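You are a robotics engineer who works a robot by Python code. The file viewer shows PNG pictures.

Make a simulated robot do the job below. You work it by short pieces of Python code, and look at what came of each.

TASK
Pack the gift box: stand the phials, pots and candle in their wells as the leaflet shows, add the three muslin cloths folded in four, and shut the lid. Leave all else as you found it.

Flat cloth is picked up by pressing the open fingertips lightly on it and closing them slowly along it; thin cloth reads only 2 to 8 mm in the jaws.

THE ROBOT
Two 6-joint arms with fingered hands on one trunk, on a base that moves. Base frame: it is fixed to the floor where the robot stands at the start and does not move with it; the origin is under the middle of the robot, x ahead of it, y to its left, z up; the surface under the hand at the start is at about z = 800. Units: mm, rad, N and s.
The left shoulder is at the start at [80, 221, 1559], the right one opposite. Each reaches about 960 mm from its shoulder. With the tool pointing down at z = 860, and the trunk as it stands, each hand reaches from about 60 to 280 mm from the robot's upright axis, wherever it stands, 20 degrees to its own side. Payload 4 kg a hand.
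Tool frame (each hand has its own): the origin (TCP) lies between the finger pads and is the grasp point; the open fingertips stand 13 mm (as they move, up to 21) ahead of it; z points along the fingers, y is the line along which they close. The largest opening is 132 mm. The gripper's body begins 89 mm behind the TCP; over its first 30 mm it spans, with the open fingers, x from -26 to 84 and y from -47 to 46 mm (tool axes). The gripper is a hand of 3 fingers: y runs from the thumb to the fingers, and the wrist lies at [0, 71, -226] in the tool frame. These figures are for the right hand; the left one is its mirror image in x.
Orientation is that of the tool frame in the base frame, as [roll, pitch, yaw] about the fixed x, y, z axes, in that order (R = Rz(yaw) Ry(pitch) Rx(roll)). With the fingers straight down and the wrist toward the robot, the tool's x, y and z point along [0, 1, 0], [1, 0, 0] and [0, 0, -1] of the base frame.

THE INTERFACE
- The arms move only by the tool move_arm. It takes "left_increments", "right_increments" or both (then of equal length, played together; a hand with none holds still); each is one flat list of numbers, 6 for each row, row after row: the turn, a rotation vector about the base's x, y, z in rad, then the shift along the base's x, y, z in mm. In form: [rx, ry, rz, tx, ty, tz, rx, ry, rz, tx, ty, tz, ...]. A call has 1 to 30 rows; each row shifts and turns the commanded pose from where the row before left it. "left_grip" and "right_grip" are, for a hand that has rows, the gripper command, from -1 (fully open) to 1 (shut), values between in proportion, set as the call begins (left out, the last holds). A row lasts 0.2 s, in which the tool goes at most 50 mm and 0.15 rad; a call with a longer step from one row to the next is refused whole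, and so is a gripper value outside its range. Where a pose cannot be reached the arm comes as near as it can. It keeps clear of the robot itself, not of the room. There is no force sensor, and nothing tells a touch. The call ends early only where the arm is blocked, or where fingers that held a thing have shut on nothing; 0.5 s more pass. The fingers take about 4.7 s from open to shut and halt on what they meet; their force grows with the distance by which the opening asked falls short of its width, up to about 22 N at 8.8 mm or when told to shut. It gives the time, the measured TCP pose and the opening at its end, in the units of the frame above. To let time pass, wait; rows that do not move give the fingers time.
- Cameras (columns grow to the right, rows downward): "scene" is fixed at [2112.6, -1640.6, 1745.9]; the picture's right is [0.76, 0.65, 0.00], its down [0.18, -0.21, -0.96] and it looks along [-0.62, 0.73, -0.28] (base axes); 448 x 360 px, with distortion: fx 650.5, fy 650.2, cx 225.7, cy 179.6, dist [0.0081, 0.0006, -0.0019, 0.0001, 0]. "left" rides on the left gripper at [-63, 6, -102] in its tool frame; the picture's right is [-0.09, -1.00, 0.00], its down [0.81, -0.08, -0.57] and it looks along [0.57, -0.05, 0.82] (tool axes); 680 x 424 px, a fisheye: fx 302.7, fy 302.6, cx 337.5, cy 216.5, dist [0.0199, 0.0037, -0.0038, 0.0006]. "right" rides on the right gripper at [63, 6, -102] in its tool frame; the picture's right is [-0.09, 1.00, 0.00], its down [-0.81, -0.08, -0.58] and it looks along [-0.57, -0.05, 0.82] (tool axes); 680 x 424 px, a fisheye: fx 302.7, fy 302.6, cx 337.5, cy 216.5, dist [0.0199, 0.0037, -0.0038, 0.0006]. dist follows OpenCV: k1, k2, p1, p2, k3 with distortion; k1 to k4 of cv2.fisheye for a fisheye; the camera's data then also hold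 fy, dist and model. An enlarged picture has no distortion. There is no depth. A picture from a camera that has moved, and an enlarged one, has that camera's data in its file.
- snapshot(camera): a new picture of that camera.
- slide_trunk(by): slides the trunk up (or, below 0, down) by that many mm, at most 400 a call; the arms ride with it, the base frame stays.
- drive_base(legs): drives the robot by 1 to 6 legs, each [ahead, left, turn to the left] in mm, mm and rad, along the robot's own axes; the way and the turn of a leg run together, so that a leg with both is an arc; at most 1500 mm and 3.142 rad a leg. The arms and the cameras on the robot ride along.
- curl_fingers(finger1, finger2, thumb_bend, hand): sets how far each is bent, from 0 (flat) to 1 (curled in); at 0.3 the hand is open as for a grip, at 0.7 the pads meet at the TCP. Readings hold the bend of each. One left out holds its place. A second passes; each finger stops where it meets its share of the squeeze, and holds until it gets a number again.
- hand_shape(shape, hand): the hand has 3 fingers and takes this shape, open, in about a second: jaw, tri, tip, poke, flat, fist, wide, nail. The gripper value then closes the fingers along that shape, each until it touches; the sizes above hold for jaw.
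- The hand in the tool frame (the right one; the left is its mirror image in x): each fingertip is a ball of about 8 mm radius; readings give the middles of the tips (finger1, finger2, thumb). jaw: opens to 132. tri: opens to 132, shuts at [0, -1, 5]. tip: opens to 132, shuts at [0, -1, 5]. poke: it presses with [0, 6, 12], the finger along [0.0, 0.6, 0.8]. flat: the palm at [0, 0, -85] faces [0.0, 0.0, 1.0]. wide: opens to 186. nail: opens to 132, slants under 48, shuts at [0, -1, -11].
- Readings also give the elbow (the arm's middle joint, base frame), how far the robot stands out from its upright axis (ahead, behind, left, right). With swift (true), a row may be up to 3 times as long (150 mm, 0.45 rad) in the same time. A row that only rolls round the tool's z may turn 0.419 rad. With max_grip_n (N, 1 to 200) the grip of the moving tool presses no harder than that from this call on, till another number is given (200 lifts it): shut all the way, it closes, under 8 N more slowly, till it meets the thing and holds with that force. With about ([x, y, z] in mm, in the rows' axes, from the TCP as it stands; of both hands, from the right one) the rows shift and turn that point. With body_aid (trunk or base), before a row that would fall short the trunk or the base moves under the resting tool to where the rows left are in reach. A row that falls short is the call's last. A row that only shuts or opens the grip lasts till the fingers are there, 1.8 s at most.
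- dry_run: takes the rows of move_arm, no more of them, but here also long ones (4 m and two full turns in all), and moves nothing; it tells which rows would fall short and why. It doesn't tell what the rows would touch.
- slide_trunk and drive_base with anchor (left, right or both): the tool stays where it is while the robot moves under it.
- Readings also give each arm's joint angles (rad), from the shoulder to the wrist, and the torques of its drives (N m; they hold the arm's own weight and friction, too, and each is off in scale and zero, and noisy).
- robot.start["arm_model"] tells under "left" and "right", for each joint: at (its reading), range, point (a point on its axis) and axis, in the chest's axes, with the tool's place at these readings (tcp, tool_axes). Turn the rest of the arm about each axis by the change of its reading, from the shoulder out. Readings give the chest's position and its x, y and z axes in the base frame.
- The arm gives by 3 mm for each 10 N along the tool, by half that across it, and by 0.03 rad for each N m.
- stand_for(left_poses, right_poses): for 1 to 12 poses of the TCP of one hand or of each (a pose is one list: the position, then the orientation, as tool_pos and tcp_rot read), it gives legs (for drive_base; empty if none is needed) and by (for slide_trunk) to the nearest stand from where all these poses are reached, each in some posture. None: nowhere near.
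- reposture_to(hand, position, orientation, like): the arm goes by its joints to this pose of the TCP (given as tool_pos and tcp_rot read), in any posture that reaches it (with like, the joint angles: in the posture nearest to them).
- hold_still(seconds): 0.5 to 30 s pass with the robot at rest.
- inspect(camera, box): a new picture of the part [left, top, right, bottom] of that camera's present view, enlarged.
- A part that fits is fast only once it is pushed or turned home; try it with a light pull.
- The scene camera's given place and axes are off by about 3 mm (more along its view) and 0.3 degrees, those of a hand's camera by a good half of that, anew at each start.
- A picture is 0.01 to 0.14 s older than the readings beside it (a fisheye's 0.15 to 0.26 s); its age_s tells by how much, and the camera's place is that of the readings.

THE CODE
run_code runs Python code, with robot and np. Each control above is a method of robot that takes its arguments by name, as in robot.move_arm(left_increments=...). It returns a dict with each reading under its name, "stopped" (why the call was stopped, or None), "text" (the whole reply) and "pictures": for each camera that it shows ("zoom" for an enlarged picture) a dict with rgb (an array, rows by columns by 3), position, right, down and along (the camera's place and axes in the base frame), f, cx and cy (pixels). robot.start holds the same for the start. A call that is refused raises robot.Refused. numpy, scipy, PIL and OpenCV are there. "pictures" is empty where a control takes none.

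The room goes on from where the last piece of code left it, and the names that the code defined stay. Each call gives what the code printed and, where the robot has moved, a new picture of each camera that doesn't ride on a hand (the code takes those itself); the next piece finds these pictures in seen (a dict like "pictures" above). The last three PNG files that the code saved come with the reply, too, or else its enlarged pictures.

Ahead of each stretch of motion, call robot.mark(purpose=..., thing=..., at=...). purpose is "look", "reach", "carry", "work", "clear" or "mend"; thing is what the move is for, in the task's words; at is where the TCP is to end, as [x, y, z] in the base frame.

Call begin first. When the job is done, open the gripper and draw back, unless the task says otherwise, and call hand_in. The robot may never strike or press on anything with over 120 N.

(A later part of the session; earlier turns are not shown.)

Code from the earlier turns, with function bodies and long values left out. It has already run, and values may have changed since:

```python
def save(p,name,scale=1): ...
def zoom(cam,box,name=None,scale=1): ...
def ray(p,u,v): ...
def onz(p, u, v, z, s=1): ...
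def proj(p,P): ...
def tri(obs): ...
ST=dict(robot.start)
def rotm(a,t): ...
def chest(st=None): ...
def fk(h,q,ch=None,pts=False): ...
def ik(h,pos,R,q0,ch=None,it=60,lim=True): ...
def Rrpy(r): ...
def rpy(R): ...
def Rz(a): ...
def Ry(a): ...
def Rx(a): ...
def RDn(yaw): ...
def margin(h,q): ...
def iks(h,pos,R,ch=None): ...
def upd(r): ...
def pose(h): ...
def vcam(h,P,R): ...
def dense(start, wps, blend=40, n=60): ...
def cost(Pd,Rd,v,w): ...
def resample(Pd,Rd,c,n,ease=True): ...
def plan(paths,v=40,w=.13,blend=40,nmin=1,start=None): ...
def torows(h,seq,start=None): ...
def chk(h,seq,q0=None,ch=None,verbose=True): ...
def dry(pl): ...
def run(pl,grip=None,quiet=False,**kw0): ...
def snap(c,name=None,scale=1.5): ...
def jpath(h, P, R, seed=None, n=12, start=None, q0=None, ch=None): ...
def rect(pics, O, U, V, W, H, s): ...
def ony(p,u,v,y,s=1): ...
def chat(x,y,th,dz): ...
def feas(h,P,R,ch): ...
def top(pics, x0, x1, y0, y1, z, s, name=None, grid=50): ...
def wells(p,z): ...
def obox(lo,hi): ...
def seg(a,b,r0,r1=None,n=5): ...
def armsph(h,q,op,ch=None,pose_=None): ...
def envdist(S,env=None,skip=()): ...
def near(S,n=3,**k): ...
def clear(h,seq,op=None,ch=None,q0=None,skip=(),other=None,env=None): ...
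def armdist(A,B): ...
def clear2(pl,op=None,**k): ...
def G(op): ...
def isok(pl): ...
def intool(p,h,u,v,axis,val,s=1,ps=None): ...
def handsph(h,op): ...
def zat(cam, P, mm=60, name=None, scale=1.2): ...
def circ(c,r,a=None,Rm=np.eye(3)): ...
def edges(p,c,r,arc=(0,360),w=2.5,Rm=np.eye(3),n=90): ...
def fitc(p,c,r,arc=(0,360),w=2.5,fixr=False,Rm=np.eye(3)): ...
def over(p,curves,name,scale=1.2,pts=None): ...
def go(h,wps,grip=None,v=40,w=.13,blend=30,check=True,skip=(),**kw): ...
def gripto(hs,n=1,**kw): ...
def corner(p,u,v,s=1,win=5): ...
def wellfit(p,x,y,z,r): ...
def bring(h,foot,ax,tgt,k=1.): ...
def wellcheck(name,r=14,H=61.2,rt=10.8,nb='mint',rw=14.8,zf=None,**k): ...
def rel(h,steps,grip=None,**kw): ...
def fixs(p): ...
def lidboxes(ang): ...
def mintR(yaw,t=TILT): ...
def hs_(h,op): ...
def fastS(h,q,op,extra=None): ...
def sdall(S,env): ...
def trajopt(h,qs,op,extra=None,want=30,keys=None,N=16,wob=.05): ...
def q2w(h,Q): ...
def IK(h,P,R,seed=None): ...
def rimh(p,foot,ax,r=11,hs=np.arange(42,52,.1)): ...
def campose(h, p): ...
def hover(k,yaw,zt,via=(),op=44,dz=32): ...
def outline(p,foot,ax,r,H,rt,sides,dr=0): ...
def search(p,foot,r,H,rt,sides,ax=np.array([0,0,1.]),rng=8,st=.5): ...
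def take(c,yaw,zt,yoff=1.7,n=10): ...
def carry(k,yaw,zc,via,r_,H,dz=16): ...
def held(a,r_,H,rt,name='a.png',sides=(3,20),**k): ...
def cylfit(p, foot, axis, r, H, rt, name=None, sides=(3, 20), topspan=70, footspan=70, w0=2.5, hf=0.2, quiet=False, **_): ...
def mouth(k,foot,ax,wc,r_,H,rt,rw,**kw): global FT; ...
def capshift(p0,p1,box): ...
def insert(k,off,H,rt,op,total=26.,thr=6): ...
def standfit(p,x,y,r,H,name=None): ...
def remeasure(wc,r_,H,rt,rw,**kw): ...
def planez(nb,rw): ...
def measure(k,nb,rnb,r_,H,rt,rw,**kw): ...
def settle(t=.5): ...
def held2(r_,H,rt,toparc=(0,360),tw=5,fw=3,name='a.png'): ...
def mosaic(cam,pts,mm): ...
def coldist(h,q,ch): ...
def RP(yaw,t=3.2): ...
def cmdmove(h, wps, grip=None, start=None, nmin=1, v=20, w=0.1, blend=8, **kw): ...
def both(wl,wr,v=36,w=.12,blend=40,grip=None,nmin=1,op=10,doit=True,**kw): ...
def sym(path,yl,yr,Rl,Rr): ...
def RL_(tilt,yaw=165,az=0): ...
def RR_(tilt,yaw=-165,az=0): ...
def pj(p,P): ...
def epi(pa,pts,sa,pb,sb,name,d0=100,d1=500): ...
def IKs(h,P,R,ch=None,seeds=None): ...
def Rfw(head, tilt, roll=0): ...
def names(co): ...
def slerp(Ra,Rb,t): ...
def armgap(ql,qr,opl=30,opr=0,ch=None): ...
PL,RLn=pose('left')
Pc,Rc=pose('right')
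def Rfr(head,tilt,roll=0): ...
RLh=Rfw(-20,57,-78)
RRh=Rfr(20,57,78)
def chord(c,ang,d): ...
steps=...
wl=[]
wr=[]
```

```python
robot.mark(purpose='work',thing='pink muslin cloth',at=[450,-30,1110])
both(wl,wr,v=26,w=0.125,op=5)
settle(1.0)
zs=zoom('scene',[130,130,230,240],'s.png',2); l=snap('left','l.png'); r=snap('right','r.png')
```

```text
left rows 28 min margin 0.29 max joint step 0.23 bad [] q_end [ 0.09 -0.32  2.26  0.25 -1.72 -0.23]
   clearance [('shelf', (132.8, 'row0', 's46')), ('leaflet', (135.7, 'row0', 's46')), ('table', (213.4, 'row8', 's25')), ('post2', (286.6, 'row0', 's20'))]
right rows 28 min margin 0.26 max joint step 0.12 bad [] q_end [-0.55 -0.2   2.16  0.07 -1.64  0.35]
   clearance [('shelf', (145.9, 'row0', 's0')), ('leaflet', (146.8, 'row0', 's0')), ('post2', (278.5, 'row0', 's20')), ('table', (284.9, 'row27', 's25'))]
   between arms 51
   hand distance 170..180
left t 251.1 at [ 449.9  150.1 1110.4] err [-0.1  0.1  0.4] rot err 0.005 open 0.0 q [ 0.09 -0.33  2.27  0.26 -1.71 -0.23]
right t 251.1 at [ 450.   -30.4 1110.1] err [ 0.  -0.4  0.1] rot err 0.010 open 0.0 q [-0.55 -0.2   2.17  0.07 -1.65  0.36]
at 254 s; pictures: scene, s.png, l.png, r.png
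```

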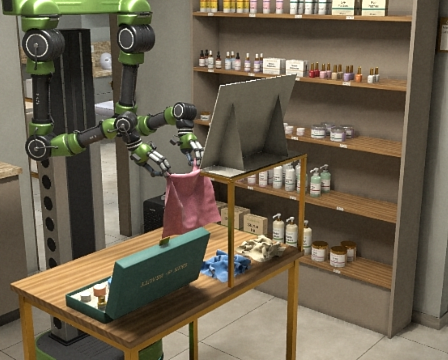

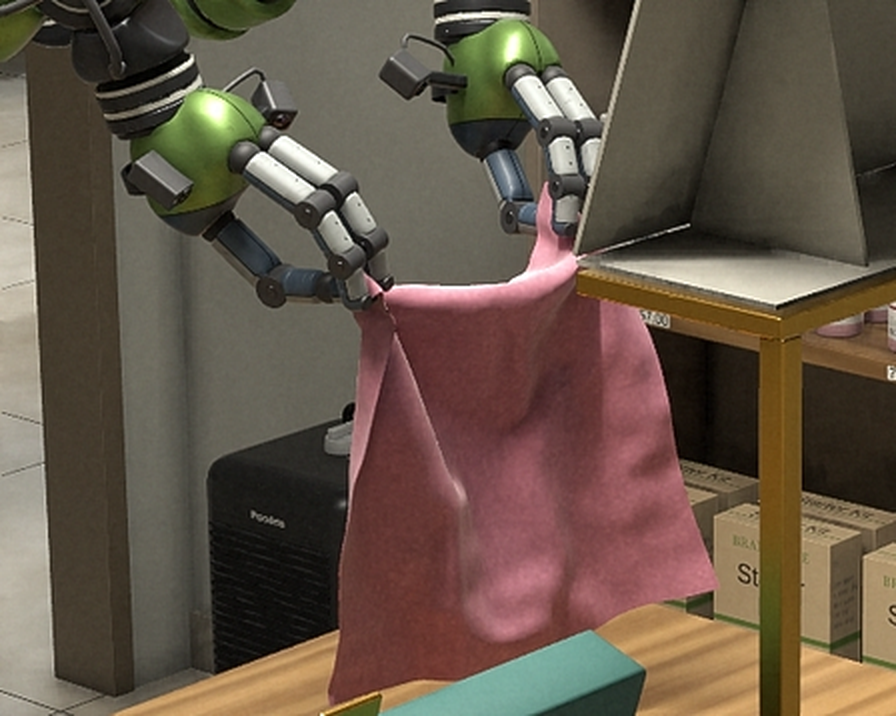

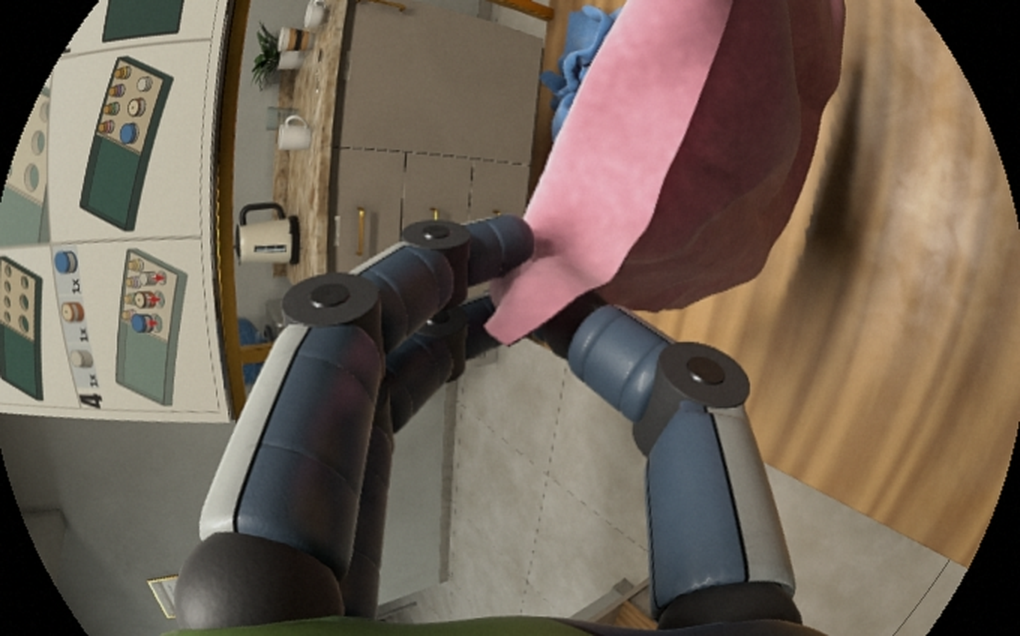

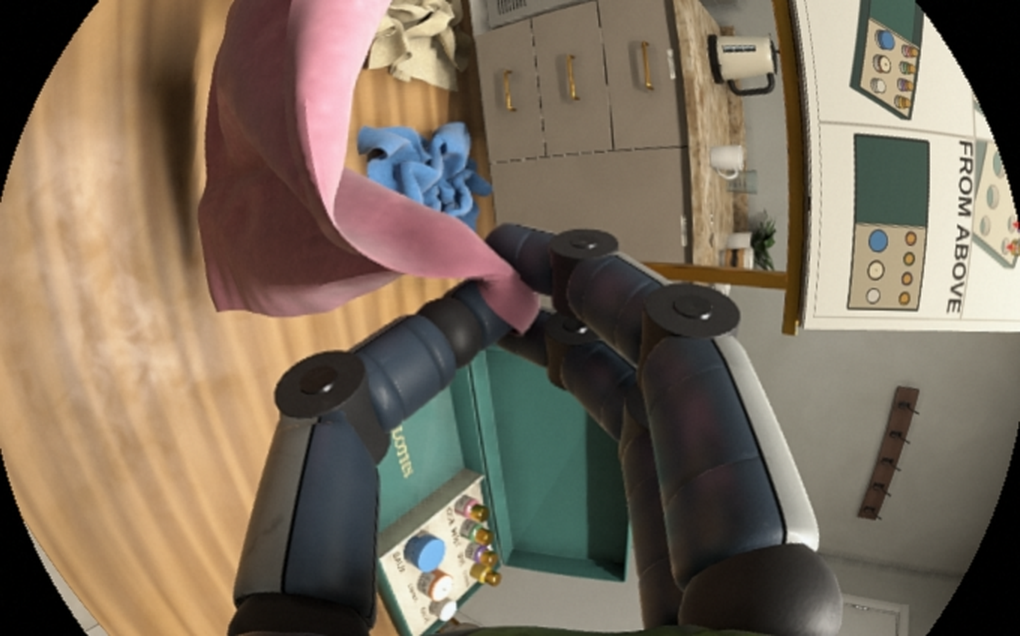

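```python
zs=zoom('scene',[150,160,230,240],'s.png',2); zs2=fixs(zs)
zl=zoom('left',[330,0,600,240],'l.png',1.3)
zr=zoom('right',[110,0,380,240],'r.png',1.3)
```

```text
at 254 s; pictures: s.png, l.png, r.png
```

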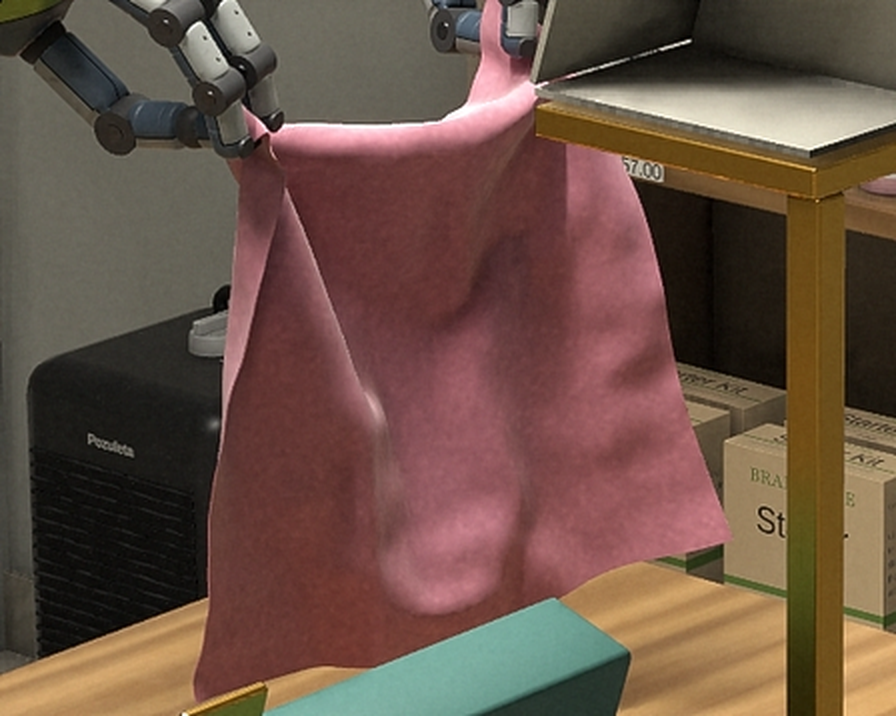

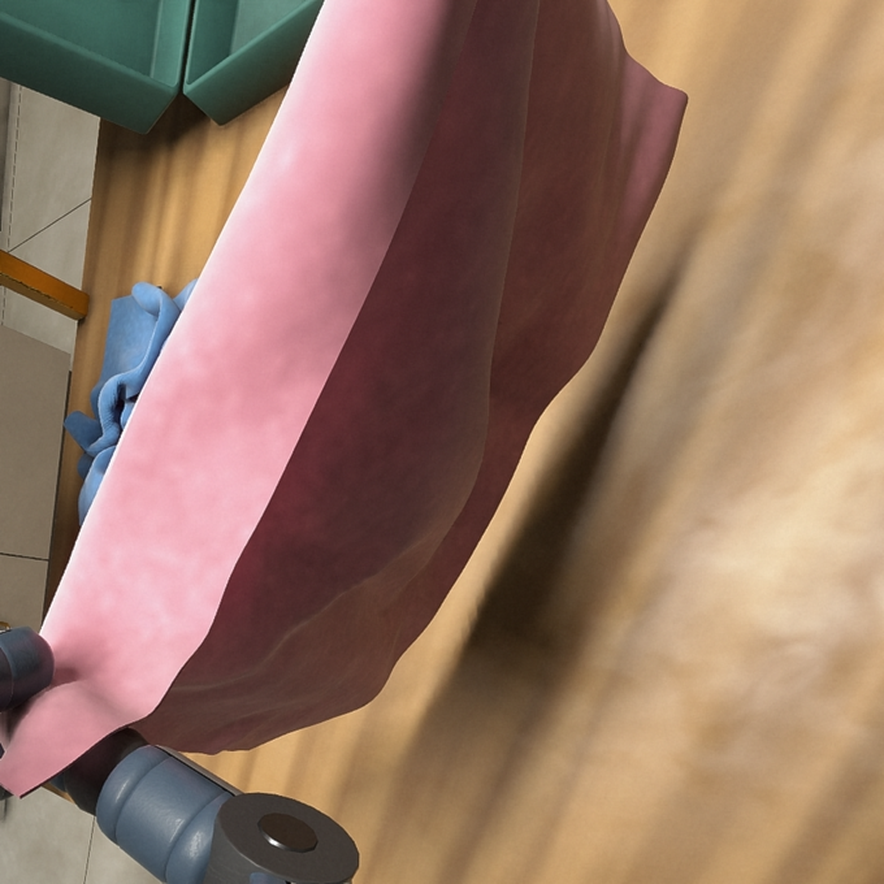

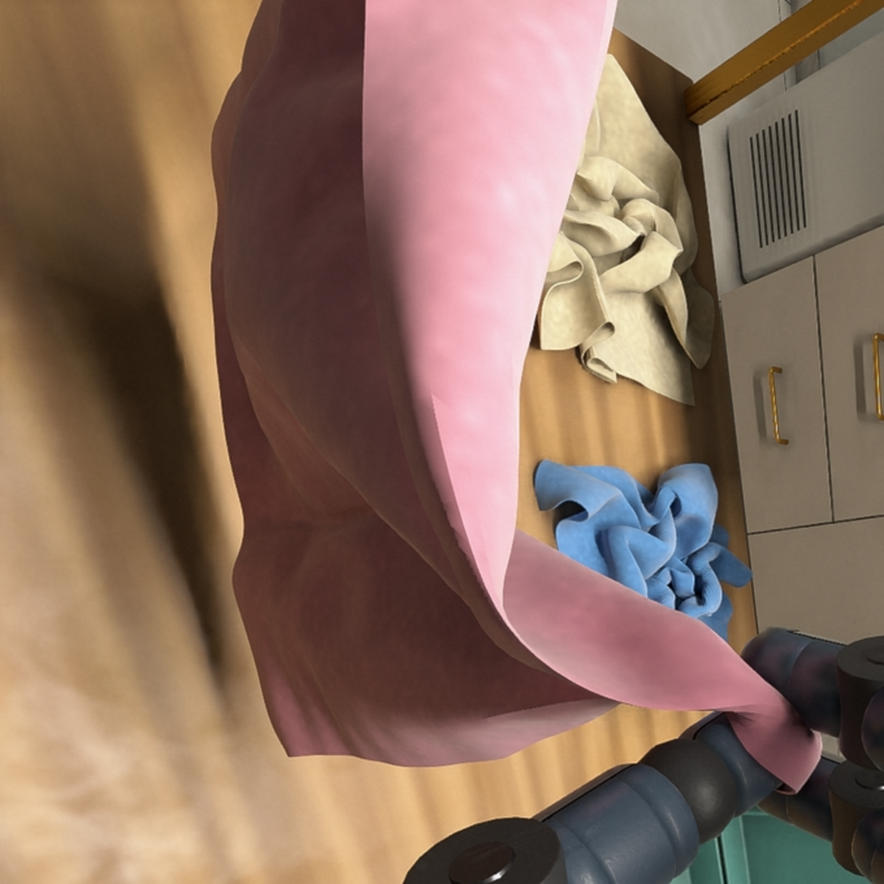

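```python
Dd=tri([(zl,688,93,1.3),(zr,288,756,1.3)]); print('D',Dd, tri([(zr,288,756,1.3),(zs2,197,700,2)]))
Aa=tri([(zl,378,703,1.3),(zs2,733,542,2)]); print('A',Aa)
print(np.linalg.norm(Aa[0]-Dd[0]))
print('top edge',tri([(zr,505,610,1.3),(zs2,225,425,2)]))
```

```text
D (array([438.86, -52.29, 874.29]), [1.6, 1.6]) (array([443.96, -54.3 , 861.86]), [0.3, 0.3])
A (array([498.78, 181.76, 869.24]), [31.5, 31.5])
241.65537346705713
top edge (array([461.51, -21.39, 987.42]), [22.0, 22.0])
at 254 s; pictures: none, as the robot has not moved
```

```python
yc=50
def two(path,d=208,yc=50,Rl=None,Rr=None):
    Rl=RLh if Rl is None else Rl; Rr=RRh if Rr is None else Rr
    return [((p[0],yc+d/2,p[1]),Rl) for p in path],[((p[0],yc-d/2,p[1]),Rr) for p in path]
wl,wr=two([(370,1092),(305,1066)],d=206)
robot.mark(purpose='work',thing='pink muslin cloth',at=[305,-53,1066])
tq0=(np.array(ST['left_joint torques']),np.array(ST['right_joint torques']))
both(wl,wr,v=22,op=5)
settle(0.8)
zs=zoom('scene',[110,140,210,250],'s.png',2); l=snap('left','l.png'); r=snap('right','r.png')
```

```text
left rows 9 min margin 0.19 max joint step 0.06 bad [] q_end [ 0.23 -0.77  2.37  0.28 -1.43 -0.45]
   clearance [('table', (240.9, 'row8', 's25')), ('shelf', (250.9, 'row0', 's0')), ('leaflet', (253.6, 'row0', 's0')), ('post2', (380.8, 'row0', 's0'))]
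right rows 9 min margin 0.27 max joint step 0.07 bad [] q_end [-0.88 -0.58  2.3  -0.03 -1.38  0.67]
   clearance [('table', (240.9, 'row8', 's25')), ('shelf', (250.9, 'row0', 's10')), ('leaflet', (253.7, 'row0', 's10')), ('box f', (304.2, 'row1', 's20'))]
   between arms 74
   hand distance 183..206
left t 257.0 at [ 303.9  152.8 1066.1] err [-1.1 -0.2  0.1] rot err 0.004 open 0.0 q [ 0.23 -0.78  2.38  0.28 -1.42 -0.45]
right t 257.0 at [ 304.3  -53.4 1065.5] err [-0.7 -0.4 -0.5] rot err 0.006 open 0.0 q [-0.89 -0.59  2.3  -0.04 -1.38  0.68]
at 259 s; pictures: scene, s.png, l.png, r.png
```

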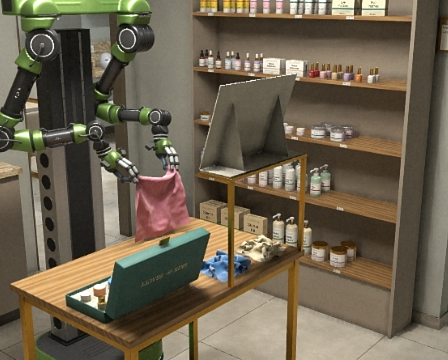

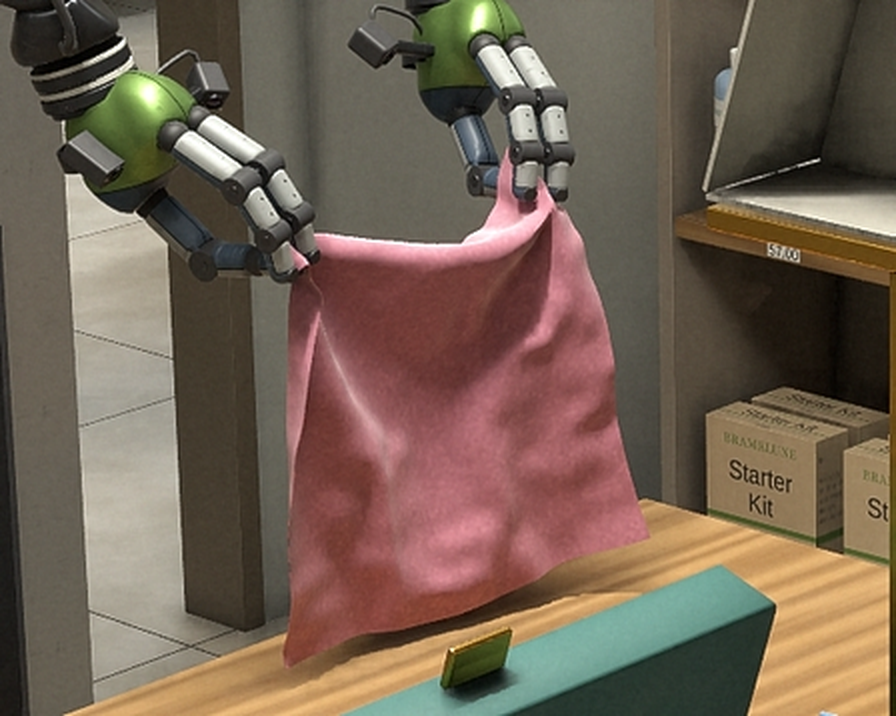

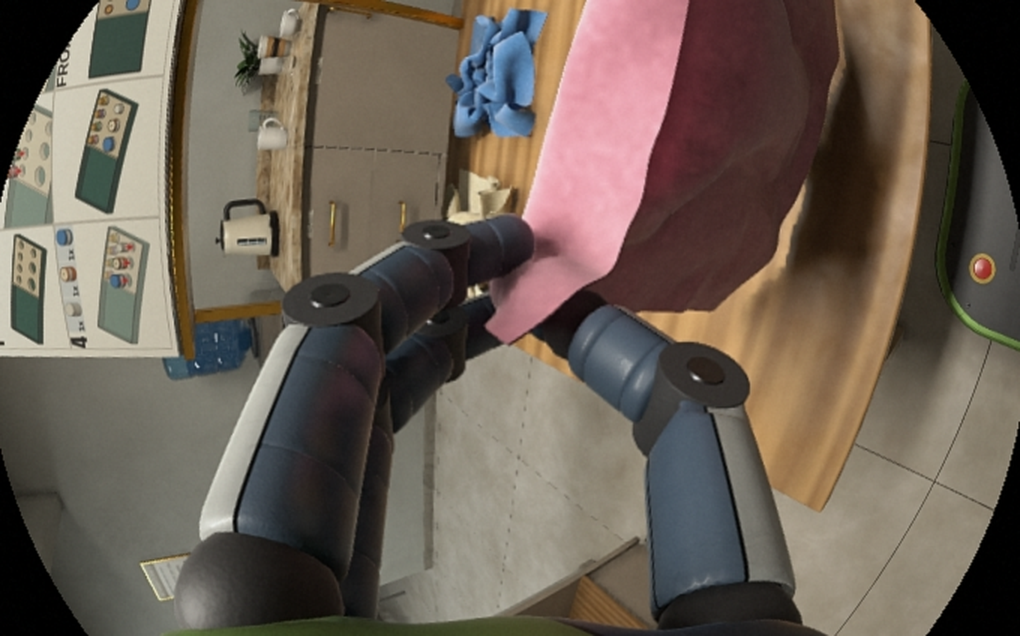

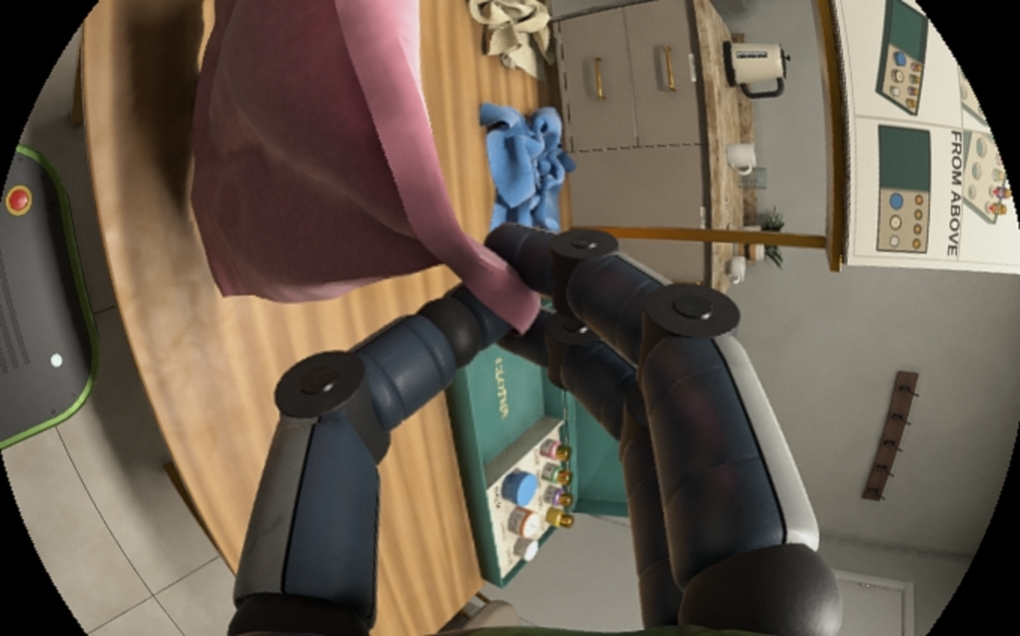

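```python
zs2=fixs(zs)
Dd=tri([(r,222,296,1.5),(zs2,284,667,2)]); Aa=tri([(l,713,310,1.5),(zs2,649,539,2)]); print(Dd,Aa,np.linalg.norm(Aa[0]-Dd[0]))
print(tri([(l,770,262,1.5),(zs2,649,539,2)]))
```

```text
(array([307.76, -69.32, 814.64]), [0.5, 0.5]) (array([356.63, 194.86, 834.49]), [0.6, 0.6]) 269.40223957344097
(array([343.02, 171.45, 828.39]), [27.9, 27.9])
at 259 s; pictures: none, as the robot has not moved
```

```python
pth=[(330,1042),(405,1018),(475,978),(540,930)]
RLm=Rfw(-20,52,-78); RRm=Rfr(20,52,78)
wl=[((x_,50+d_/2,z_),R) for (x_,z_),d_,R in zip(pth,(212,218,220,220),(RLh,RLh,RLm,RLm))]
wr=[((x_,50-d_/2,z_+16),R) for (x_,z_),d_,R in zip(pth,(212,218,220,220),(RRh,RRh,RRm,RRm))]
robot.mark(purpose='work',thing='pink muslin cloth',at=[540,-60,946])
both(wl,wr,v=20,op=5)
settle(0.8)
zs=zoom('scene',[130,160,240,270],'s.png',2); l=snap('left','l.png'); r=snap('right','r.png')
```

```text
left rows 15 min margin 0.22 max joint step 0.08 bad [] q_end [ 0.08 -0.04  1.51  0.22 -1.34 -0.31]
   clearance [('table', (110.1, 'row14', 's25')), ('shelf', (229.0, 'row14', 's5')), ('leaflet', (240.2, 'row14', 's5')), ('post2', (284.5, 'row14', 's0'))]
right rows 15 min margin 0.28 max joint step 0.08 bad [] q_end [-0.35  0.01  1.5   0.14 -1.3   0.12]
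   clearance [('table', (126.1, 'row14', 's25')), ('box f', (144.9, 'row14', 's25')), ('box l', (144.9, 'row14', 's25')), ('lid l', (209.9, 'row14', 's10'))]
   between arms 99
   hand distance 208..221
left t 263.1 at [540.1 160.2 930.2] err [0.1 0.2 0.2] rot err 0.006 open 0.0 q [ 0.08 -0.06  1.54  0.22 -1.33 -0.32]
right t 263.1 at [541.3 -59.5 945.8] err [ 1.3  0.5 -0.2] rot err 0.007 open 0.0 q [-0.35 -0.01  1.52  0.14 -1.29  0.13]
at 264 s; pictures: scene, s.png, l.png, r.png
```

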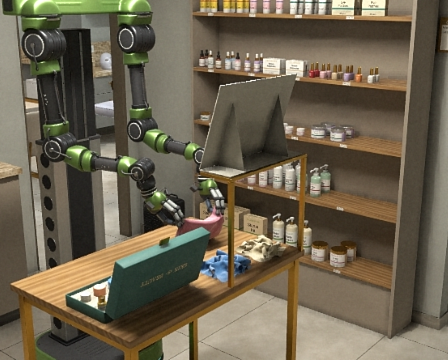

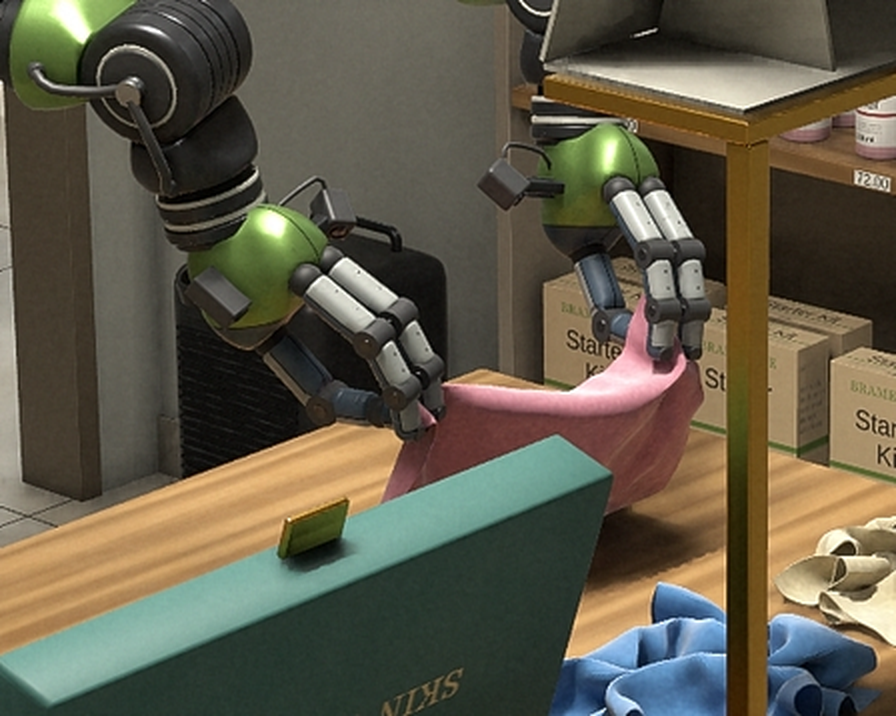

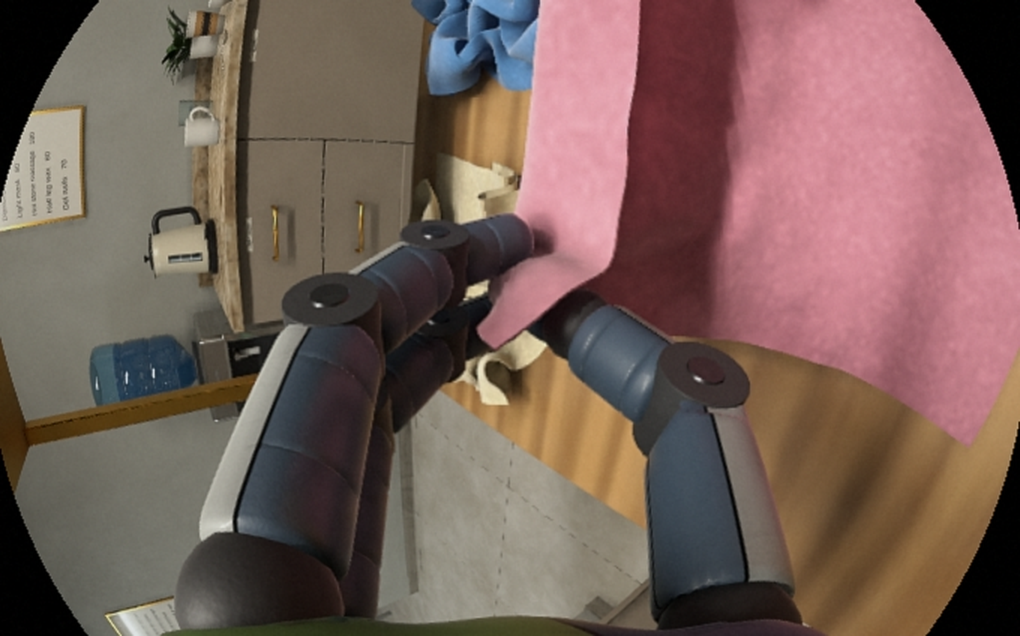

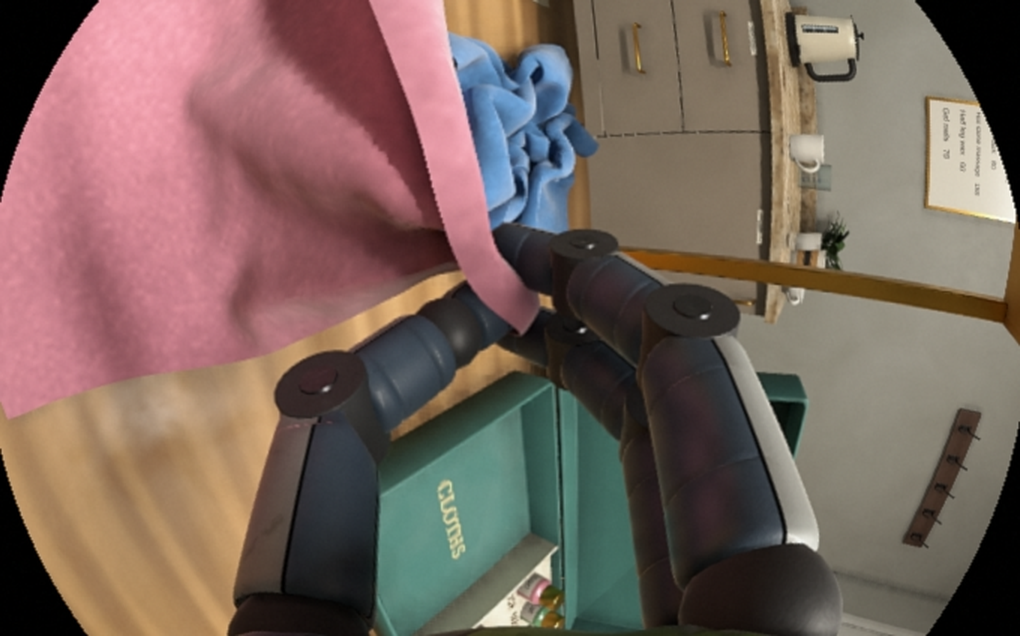

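```python
A_=onz(l,970,444,802,1.5); D_=onz(r,9,418,802,1.5); print(A_,D_,np.linalg.norm(A_-D_))
print('left edge',[np.round(onz(l,u,v,802,1.5)) for u,v in [(930,420),(870,384),(800,358)]])
print('right edge',[np.round(onz(r,u,v,802,1.5)) for u,v in [(60,400),(150,375),(240,358)]])
top([l],300,620,-130,260,802,2,'a.png',50); top([r],300,620,-130,260,802,2,'b.png',50)
zl=zoom('left',[280,110,450,260],'l.png',1.2)
```

```text
[398.88 194.5  802.  ] [386.25 -81.52 802.  ] 276.3069481141466
left edge [array([421., 192., 802.]), array([452., 187., 802.]), array([486., 187., 802.])]
right edge [array([413., -83., 802.]), array([459., -87., 802.]), array([504., -95., 802.])]
at 264 s; pictures: a.png, b.png, l.png
```

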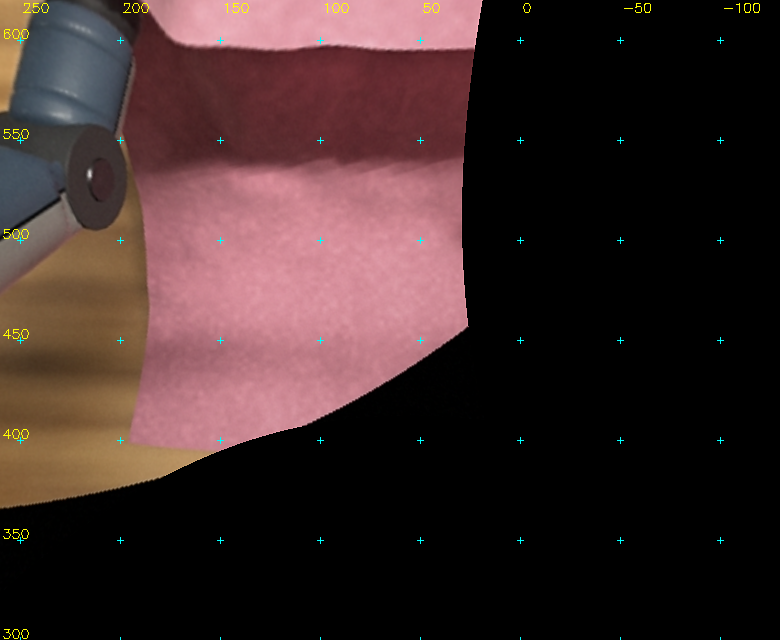

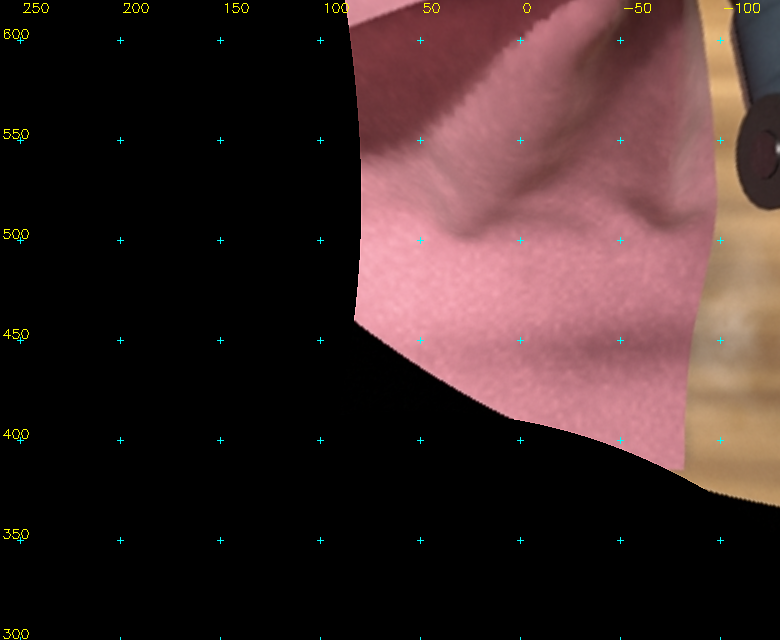

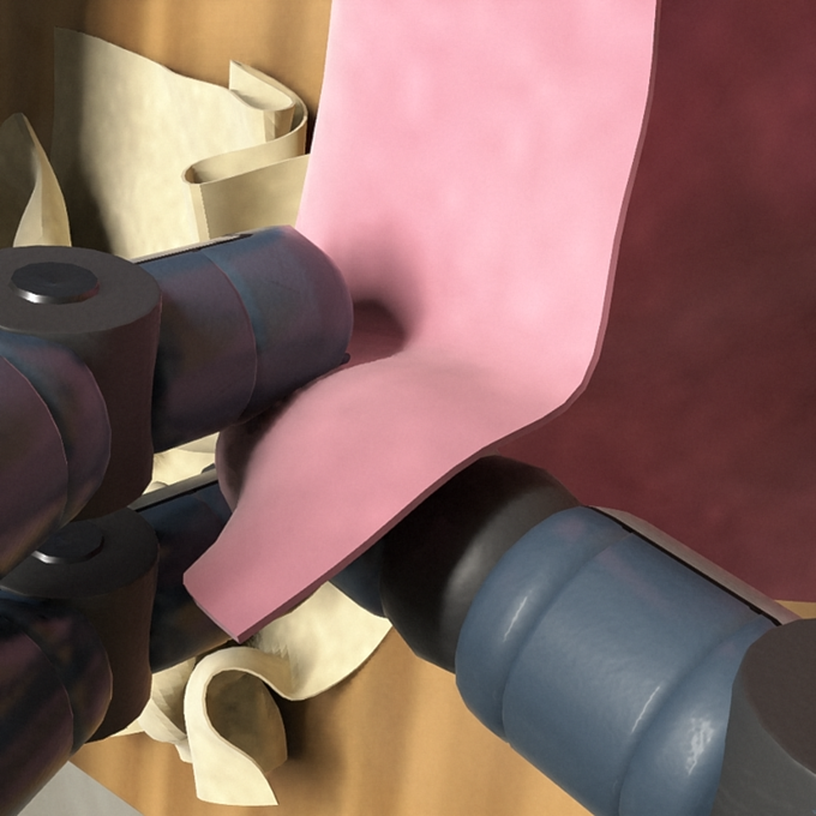

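```python
RLe=Rfw(-20,38,-72); RRe=Rfr(20,38,72)
wl=[((514,163,906),slerp(RLm,RLe,0.3)),((472,166,868),slerp(RLm,RLe,0.7)),((436,168,831),RLe)]
wr=[((509,-57,921),slerp(RRm,RRe,0.3)),((456,-53,877),slerp(RRm,RRe,0.7)),((405,-51,831),RRe)]
robot.mark(purpose='work',thing='pink muslin cloth (first fold)',at=[405,-51,831])
both(wl,wr,v=16,op=25)
settle(0.6)
zs=zoom('scene',[130,180,220,270],'s.png',2); l=snap('left','l.png'); r=snap('right','r.png')
```

```text
left rows 13 min margin 0.63 max joint step 0.02 bad [] q_end [ 0.08 -0.13  1.38  0.18 -1.35 -0.23]
   clearance [('table', (7.1, 'row12', 's20')), ('shelf', (231.4, 'row0', 's5')), ('leaflet', (242.5, 'row0', 's5')), ('post2', (282.5, 'row0', 's0'))]
right rows 13 min margin 0.69 max joint step 0.02 bad [] q_end [-0.5  -0.11  1.37  0.21 -1.24  0.33]
   clearance [('table', (7.1, 'row12', 's20')), ('box f', (129.1, 'row7', 's10')), ('box l', (129.1, 'row7', 's10')), ('lid l', (209.6, 'row0', 's10'))]
   between arms 92
   hand distance 220..221
left t 267.5 at [435.7 167.7 831. ] err [-0.3 -0.3  0. ] rot err 0.006 open 0.0 q [ 0.08 -0.14  1.4   0.18 -1.36 -0.23]
right t 267.5 at [404.8 -51.2 831. ] err [-0.2 -0.2  0. ] rot err 0.006 open 0.0 q [-0.5  -0.12  1.38  0.21 -1.25  0.33]
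at 268 s; pictures: scene, s.png, l.png, r.png
```

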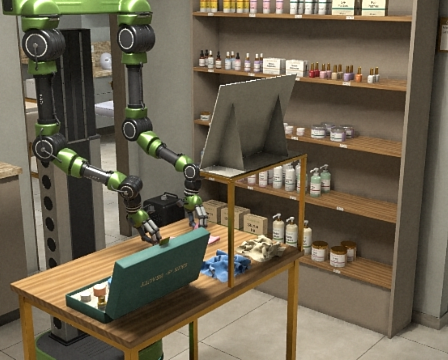

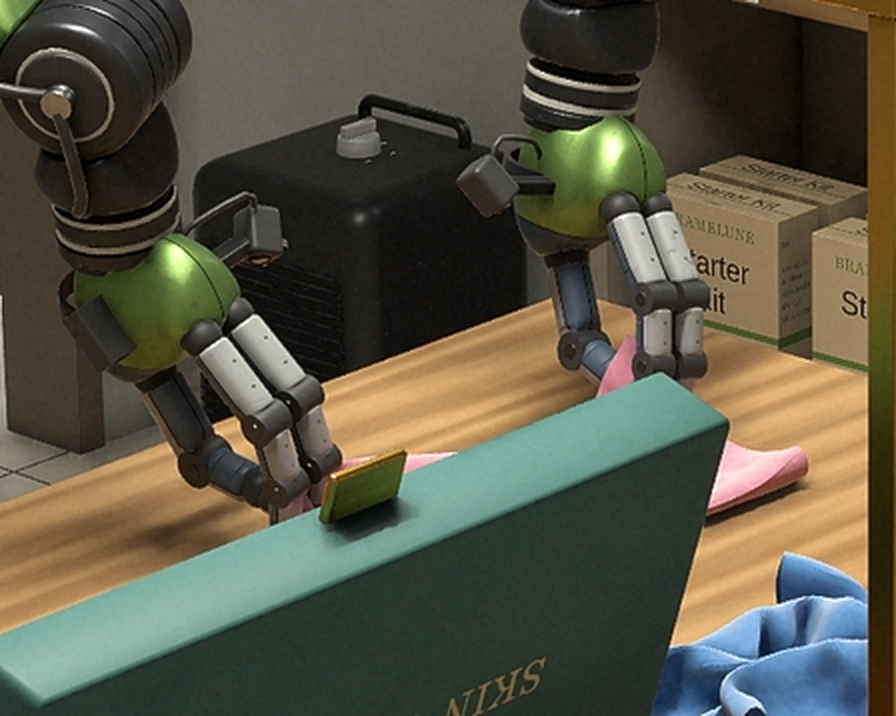

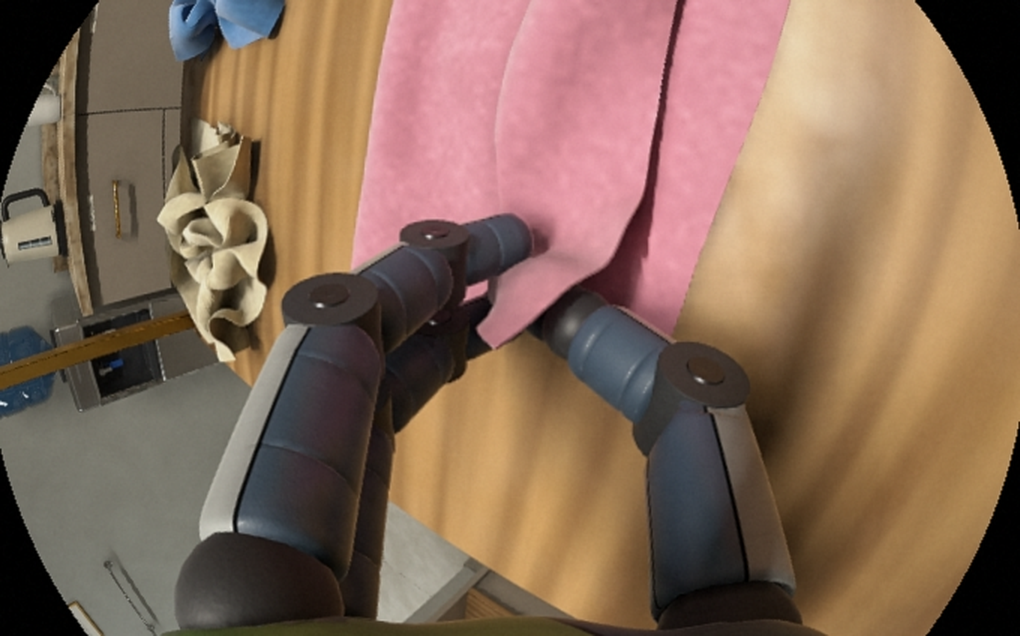

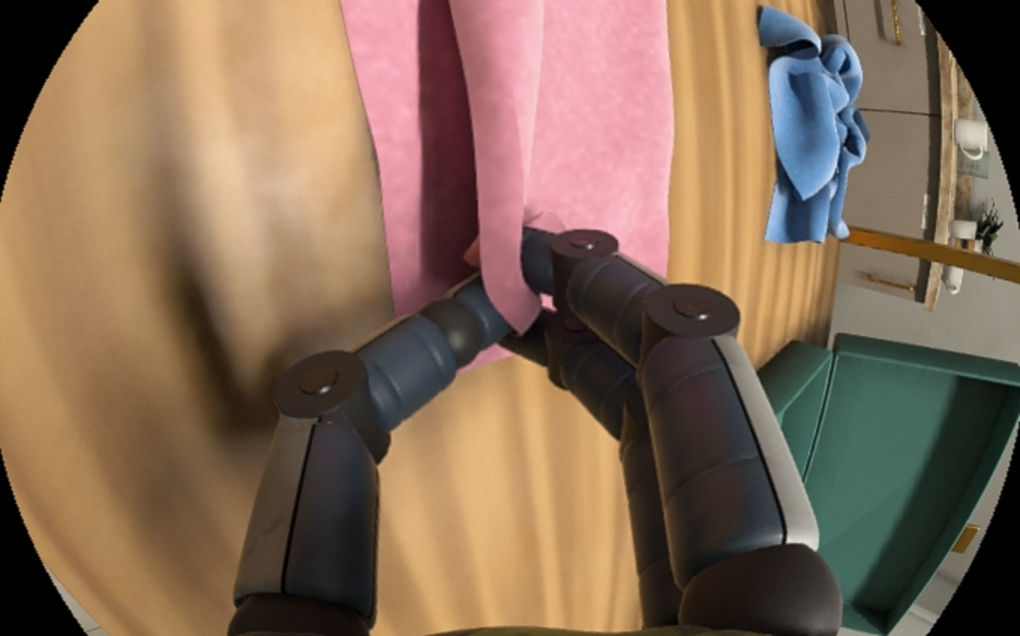

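```python
print('bottom edge L',[np.round(onz(l,u,v,802,1.5)) for u,v in [(790,2),(730,180),(675,335)]])
print('bottom edge R',[np.round(onz(r,u,v,802,1.5)) for u,v in [(341,2),(378,170),(393,312)]])
print('fold L',[np.round(onz(l,u,v,812,1.5)) for u,v in [(393,2),(365,150),(353,265)]])
print('fold R',[np.round(onz(r,u,v,812,1.5)) for u,v in [(667,2),(674,150),(668,275)]])
for z in (825,835):
    print(z,'top edge L',[np.round(onz(l,u,v,z,1.5)) for u,v in [(683,2),(650,170),(612,262)]])
    print(z,'top edge R',[np.round(onz(r,u,v,z,1.5)) for u,v in [(450,2),(472,150),(480,260)]])
top([l,r],330,600,-130,240,803,2.4,'a.png',50)
```

```text
bottom edge L [array([381.,  75., 802.]), array([390., 127., 802.]), array([395., 173., 802.])]
bottom edge R [array([383.,  39., 802.]), array([387., -12., 802.]), array([383., -54., 802.])]
fold L [array([514.,  76., 812.]), array([521., 135., 812.]), array([526., 184., 812.])]
fold R [array([515.,  47., 812.]), array([509., -18., 812.]), array([501., -72., 812.])]
825 top edge L [array([404.,  88., 825.]), array([406., 129., 825.]), array([411., 152., 825.])]
825 top edge R [array([404.,  29., 825.]), array([405., -11., 825.]), array([402., -40., 825.])]
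835 top edge L [array([401.,  92., 835.]), array([403., 129., 835.]), array([407., 150., 835.])]
835 top edge R [array([399.,  25., 835.]), array([399., -11., 835.]), array([397., -37., 835.])]
at 268 s; pictures: a.png
```

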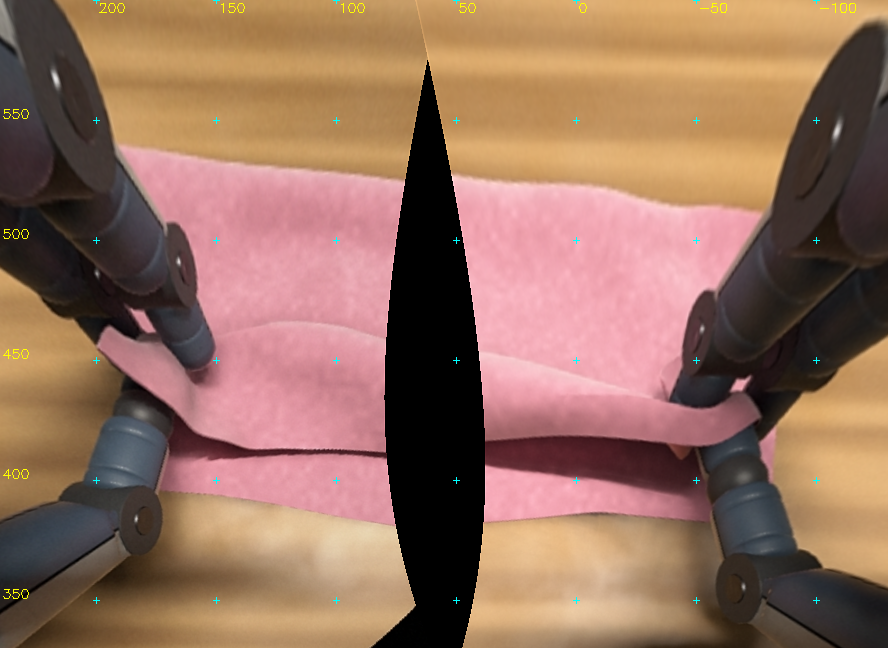

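```python
robot.mark(purpose='clear',thing='pink muslin cloth',at=[360,-58,835])
gripto({'left':G(26),'right':G(26)},1)
PL,_=pose('left'); PR,_=pose('right')
Rw=RP(-88,-1); Rv=Rfw(-55,62,-25)
wl=[(PL+[-42,6,2],RLe),(PL+[-62,30,45],slerp(RLe,Rv,0.25)),((400,265,940),Rv)]
wr=[(PR+[-42,-6,2],RRe),(PR+[-55,0,45],slerp(RRe,Rw,0.25)),((425,30,925),Rw)]
both(wl,wr,v=22,op=26,blend=14,doit=False)
```

```text
left t 269.3 opening 27.6 tips [[-12.1, 21.0, 5.0], [12.5, 20.1, 5.8], [0.6, -21.9, 4.1]] at [435.7, 167.7, 831.1] None
right t 269.3 opening 25.3 tips [[11.8, 21.5, 6.1], [-11.8, 21.9, 6.1], [-0.2, -22.5, 5.0]] at [404.3, -51.0, 831.3] None
left rows 17 min margin 0.00 max joint step 0.08 bad [(15, 8, 0.03), (16, 12, 0.05)] q_end [ 0.74  0.08  1.23  0.56 -2.01 -0.85]
   clearance [('table', (7.4, 'row0', 's20')), ('shelf', (321.1, 'row0', 's49')), ('leaflet', (325.3, 'row0', 's49')), ('box f', (343.0, 'row0', 's10'))]
right rows 17 min margin 0.61 max joint step 0.12 bad [] q_end [-0.51  0.11  1.41  0.67 -1.24  1.91]
   clearance [('table', (7.6, 'row0', 's20')), ('box f', (150.2, 'row0', 's11')), ('box l', (150.2, 'row0', 's11')), ('shelf', (219.7, 'row16', 's44'))]
   between arms 96
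   hand distance 224..248
left hand would fall short: row 16, 17 (row 16: joint 5 at its end (1 is at the shoulder); short by 9.0 mm and 0.052 rad; no clear posture reaches the last pose from here; it does with the base 0.0 mm ahead and 100.0 to the left; it does with the tool turned by [0.14, -0.035, 0.209] rad about the base axes; with body_aid the robot looks for a place from which the rows are in reach)
left fingertips at the last pose, as now bent (base frame): [[420.0, 262.0, 956.0], [422.0, 276.0, 936.0], [383.0, 255.0, 931.0]]
right fingertips at the last pose, as now bent (base frame): [[438.0, 9.0, 919.0], [414.0, 8.0, 919.0], [424.0, 53.0, 920.0]]
at 269 s; pictures: scene
```

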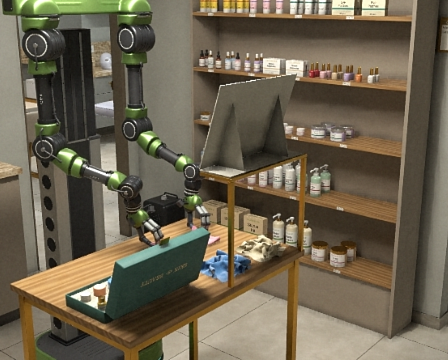

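```python
Rv=Rfw(-30,25,30)
wl=[(PL+[-42,6,2],RLe),(PL+[-58,30,45],slerp(RLe,Rv,0.25)),((425,230,945),Rv)]
both(wl,wr,v=22,op=26,blend=14)
settle(0.6)
l=snap('left','l.png'); r=snap('right','r.png')
top([r,l],330,600,-130,240,805,2.4,'a.png',50)
```

```text
left rows 17 min margin 0.26 max joint step 0.10 bad [] q_end [ 0.49 -0.14  1.65  0.96 -1.69  0.96]
   clearance [('table', (7.4, 'row0', 's20')), ('shelf', (252.1, 'row16', 's44')), ('leaflet', (256.6, 'row16', 's44')), ('box f', (343.0, 'row0', 's10'))]
right rows 17 min margin 0.61 max joint step 0.12 bad [] q_end [-0.51  0.11  1.41  0.67 -1.24  1.91]
   clearance [('table', (7.6, 'row0', 's20')), ('box f', (150.2, 'row0', 's11')), ('box l', (150.2, 'row0', 's11')), ('shelf', (219.7, 'row16', 's44'))]
   between arms 95
   hand distance 201..246
left t 273.3 at [424.9 230.6 945.2] err [-0.1  0.6  0.2] rot err 0.006 open 27.2 q [ 0.5  -0.15  1.67  0.96 -1.7   0.96]
right t 273.3 at [425.6  30.3 924.9] err [ 0.6  0.3 -0.1] rot err 0.004 open 25.1 q [-0.51  0.1   1.43  0.66 -1.24  1.92]
at 274 s; pictures: scene, l.png, r.png, a.png
```

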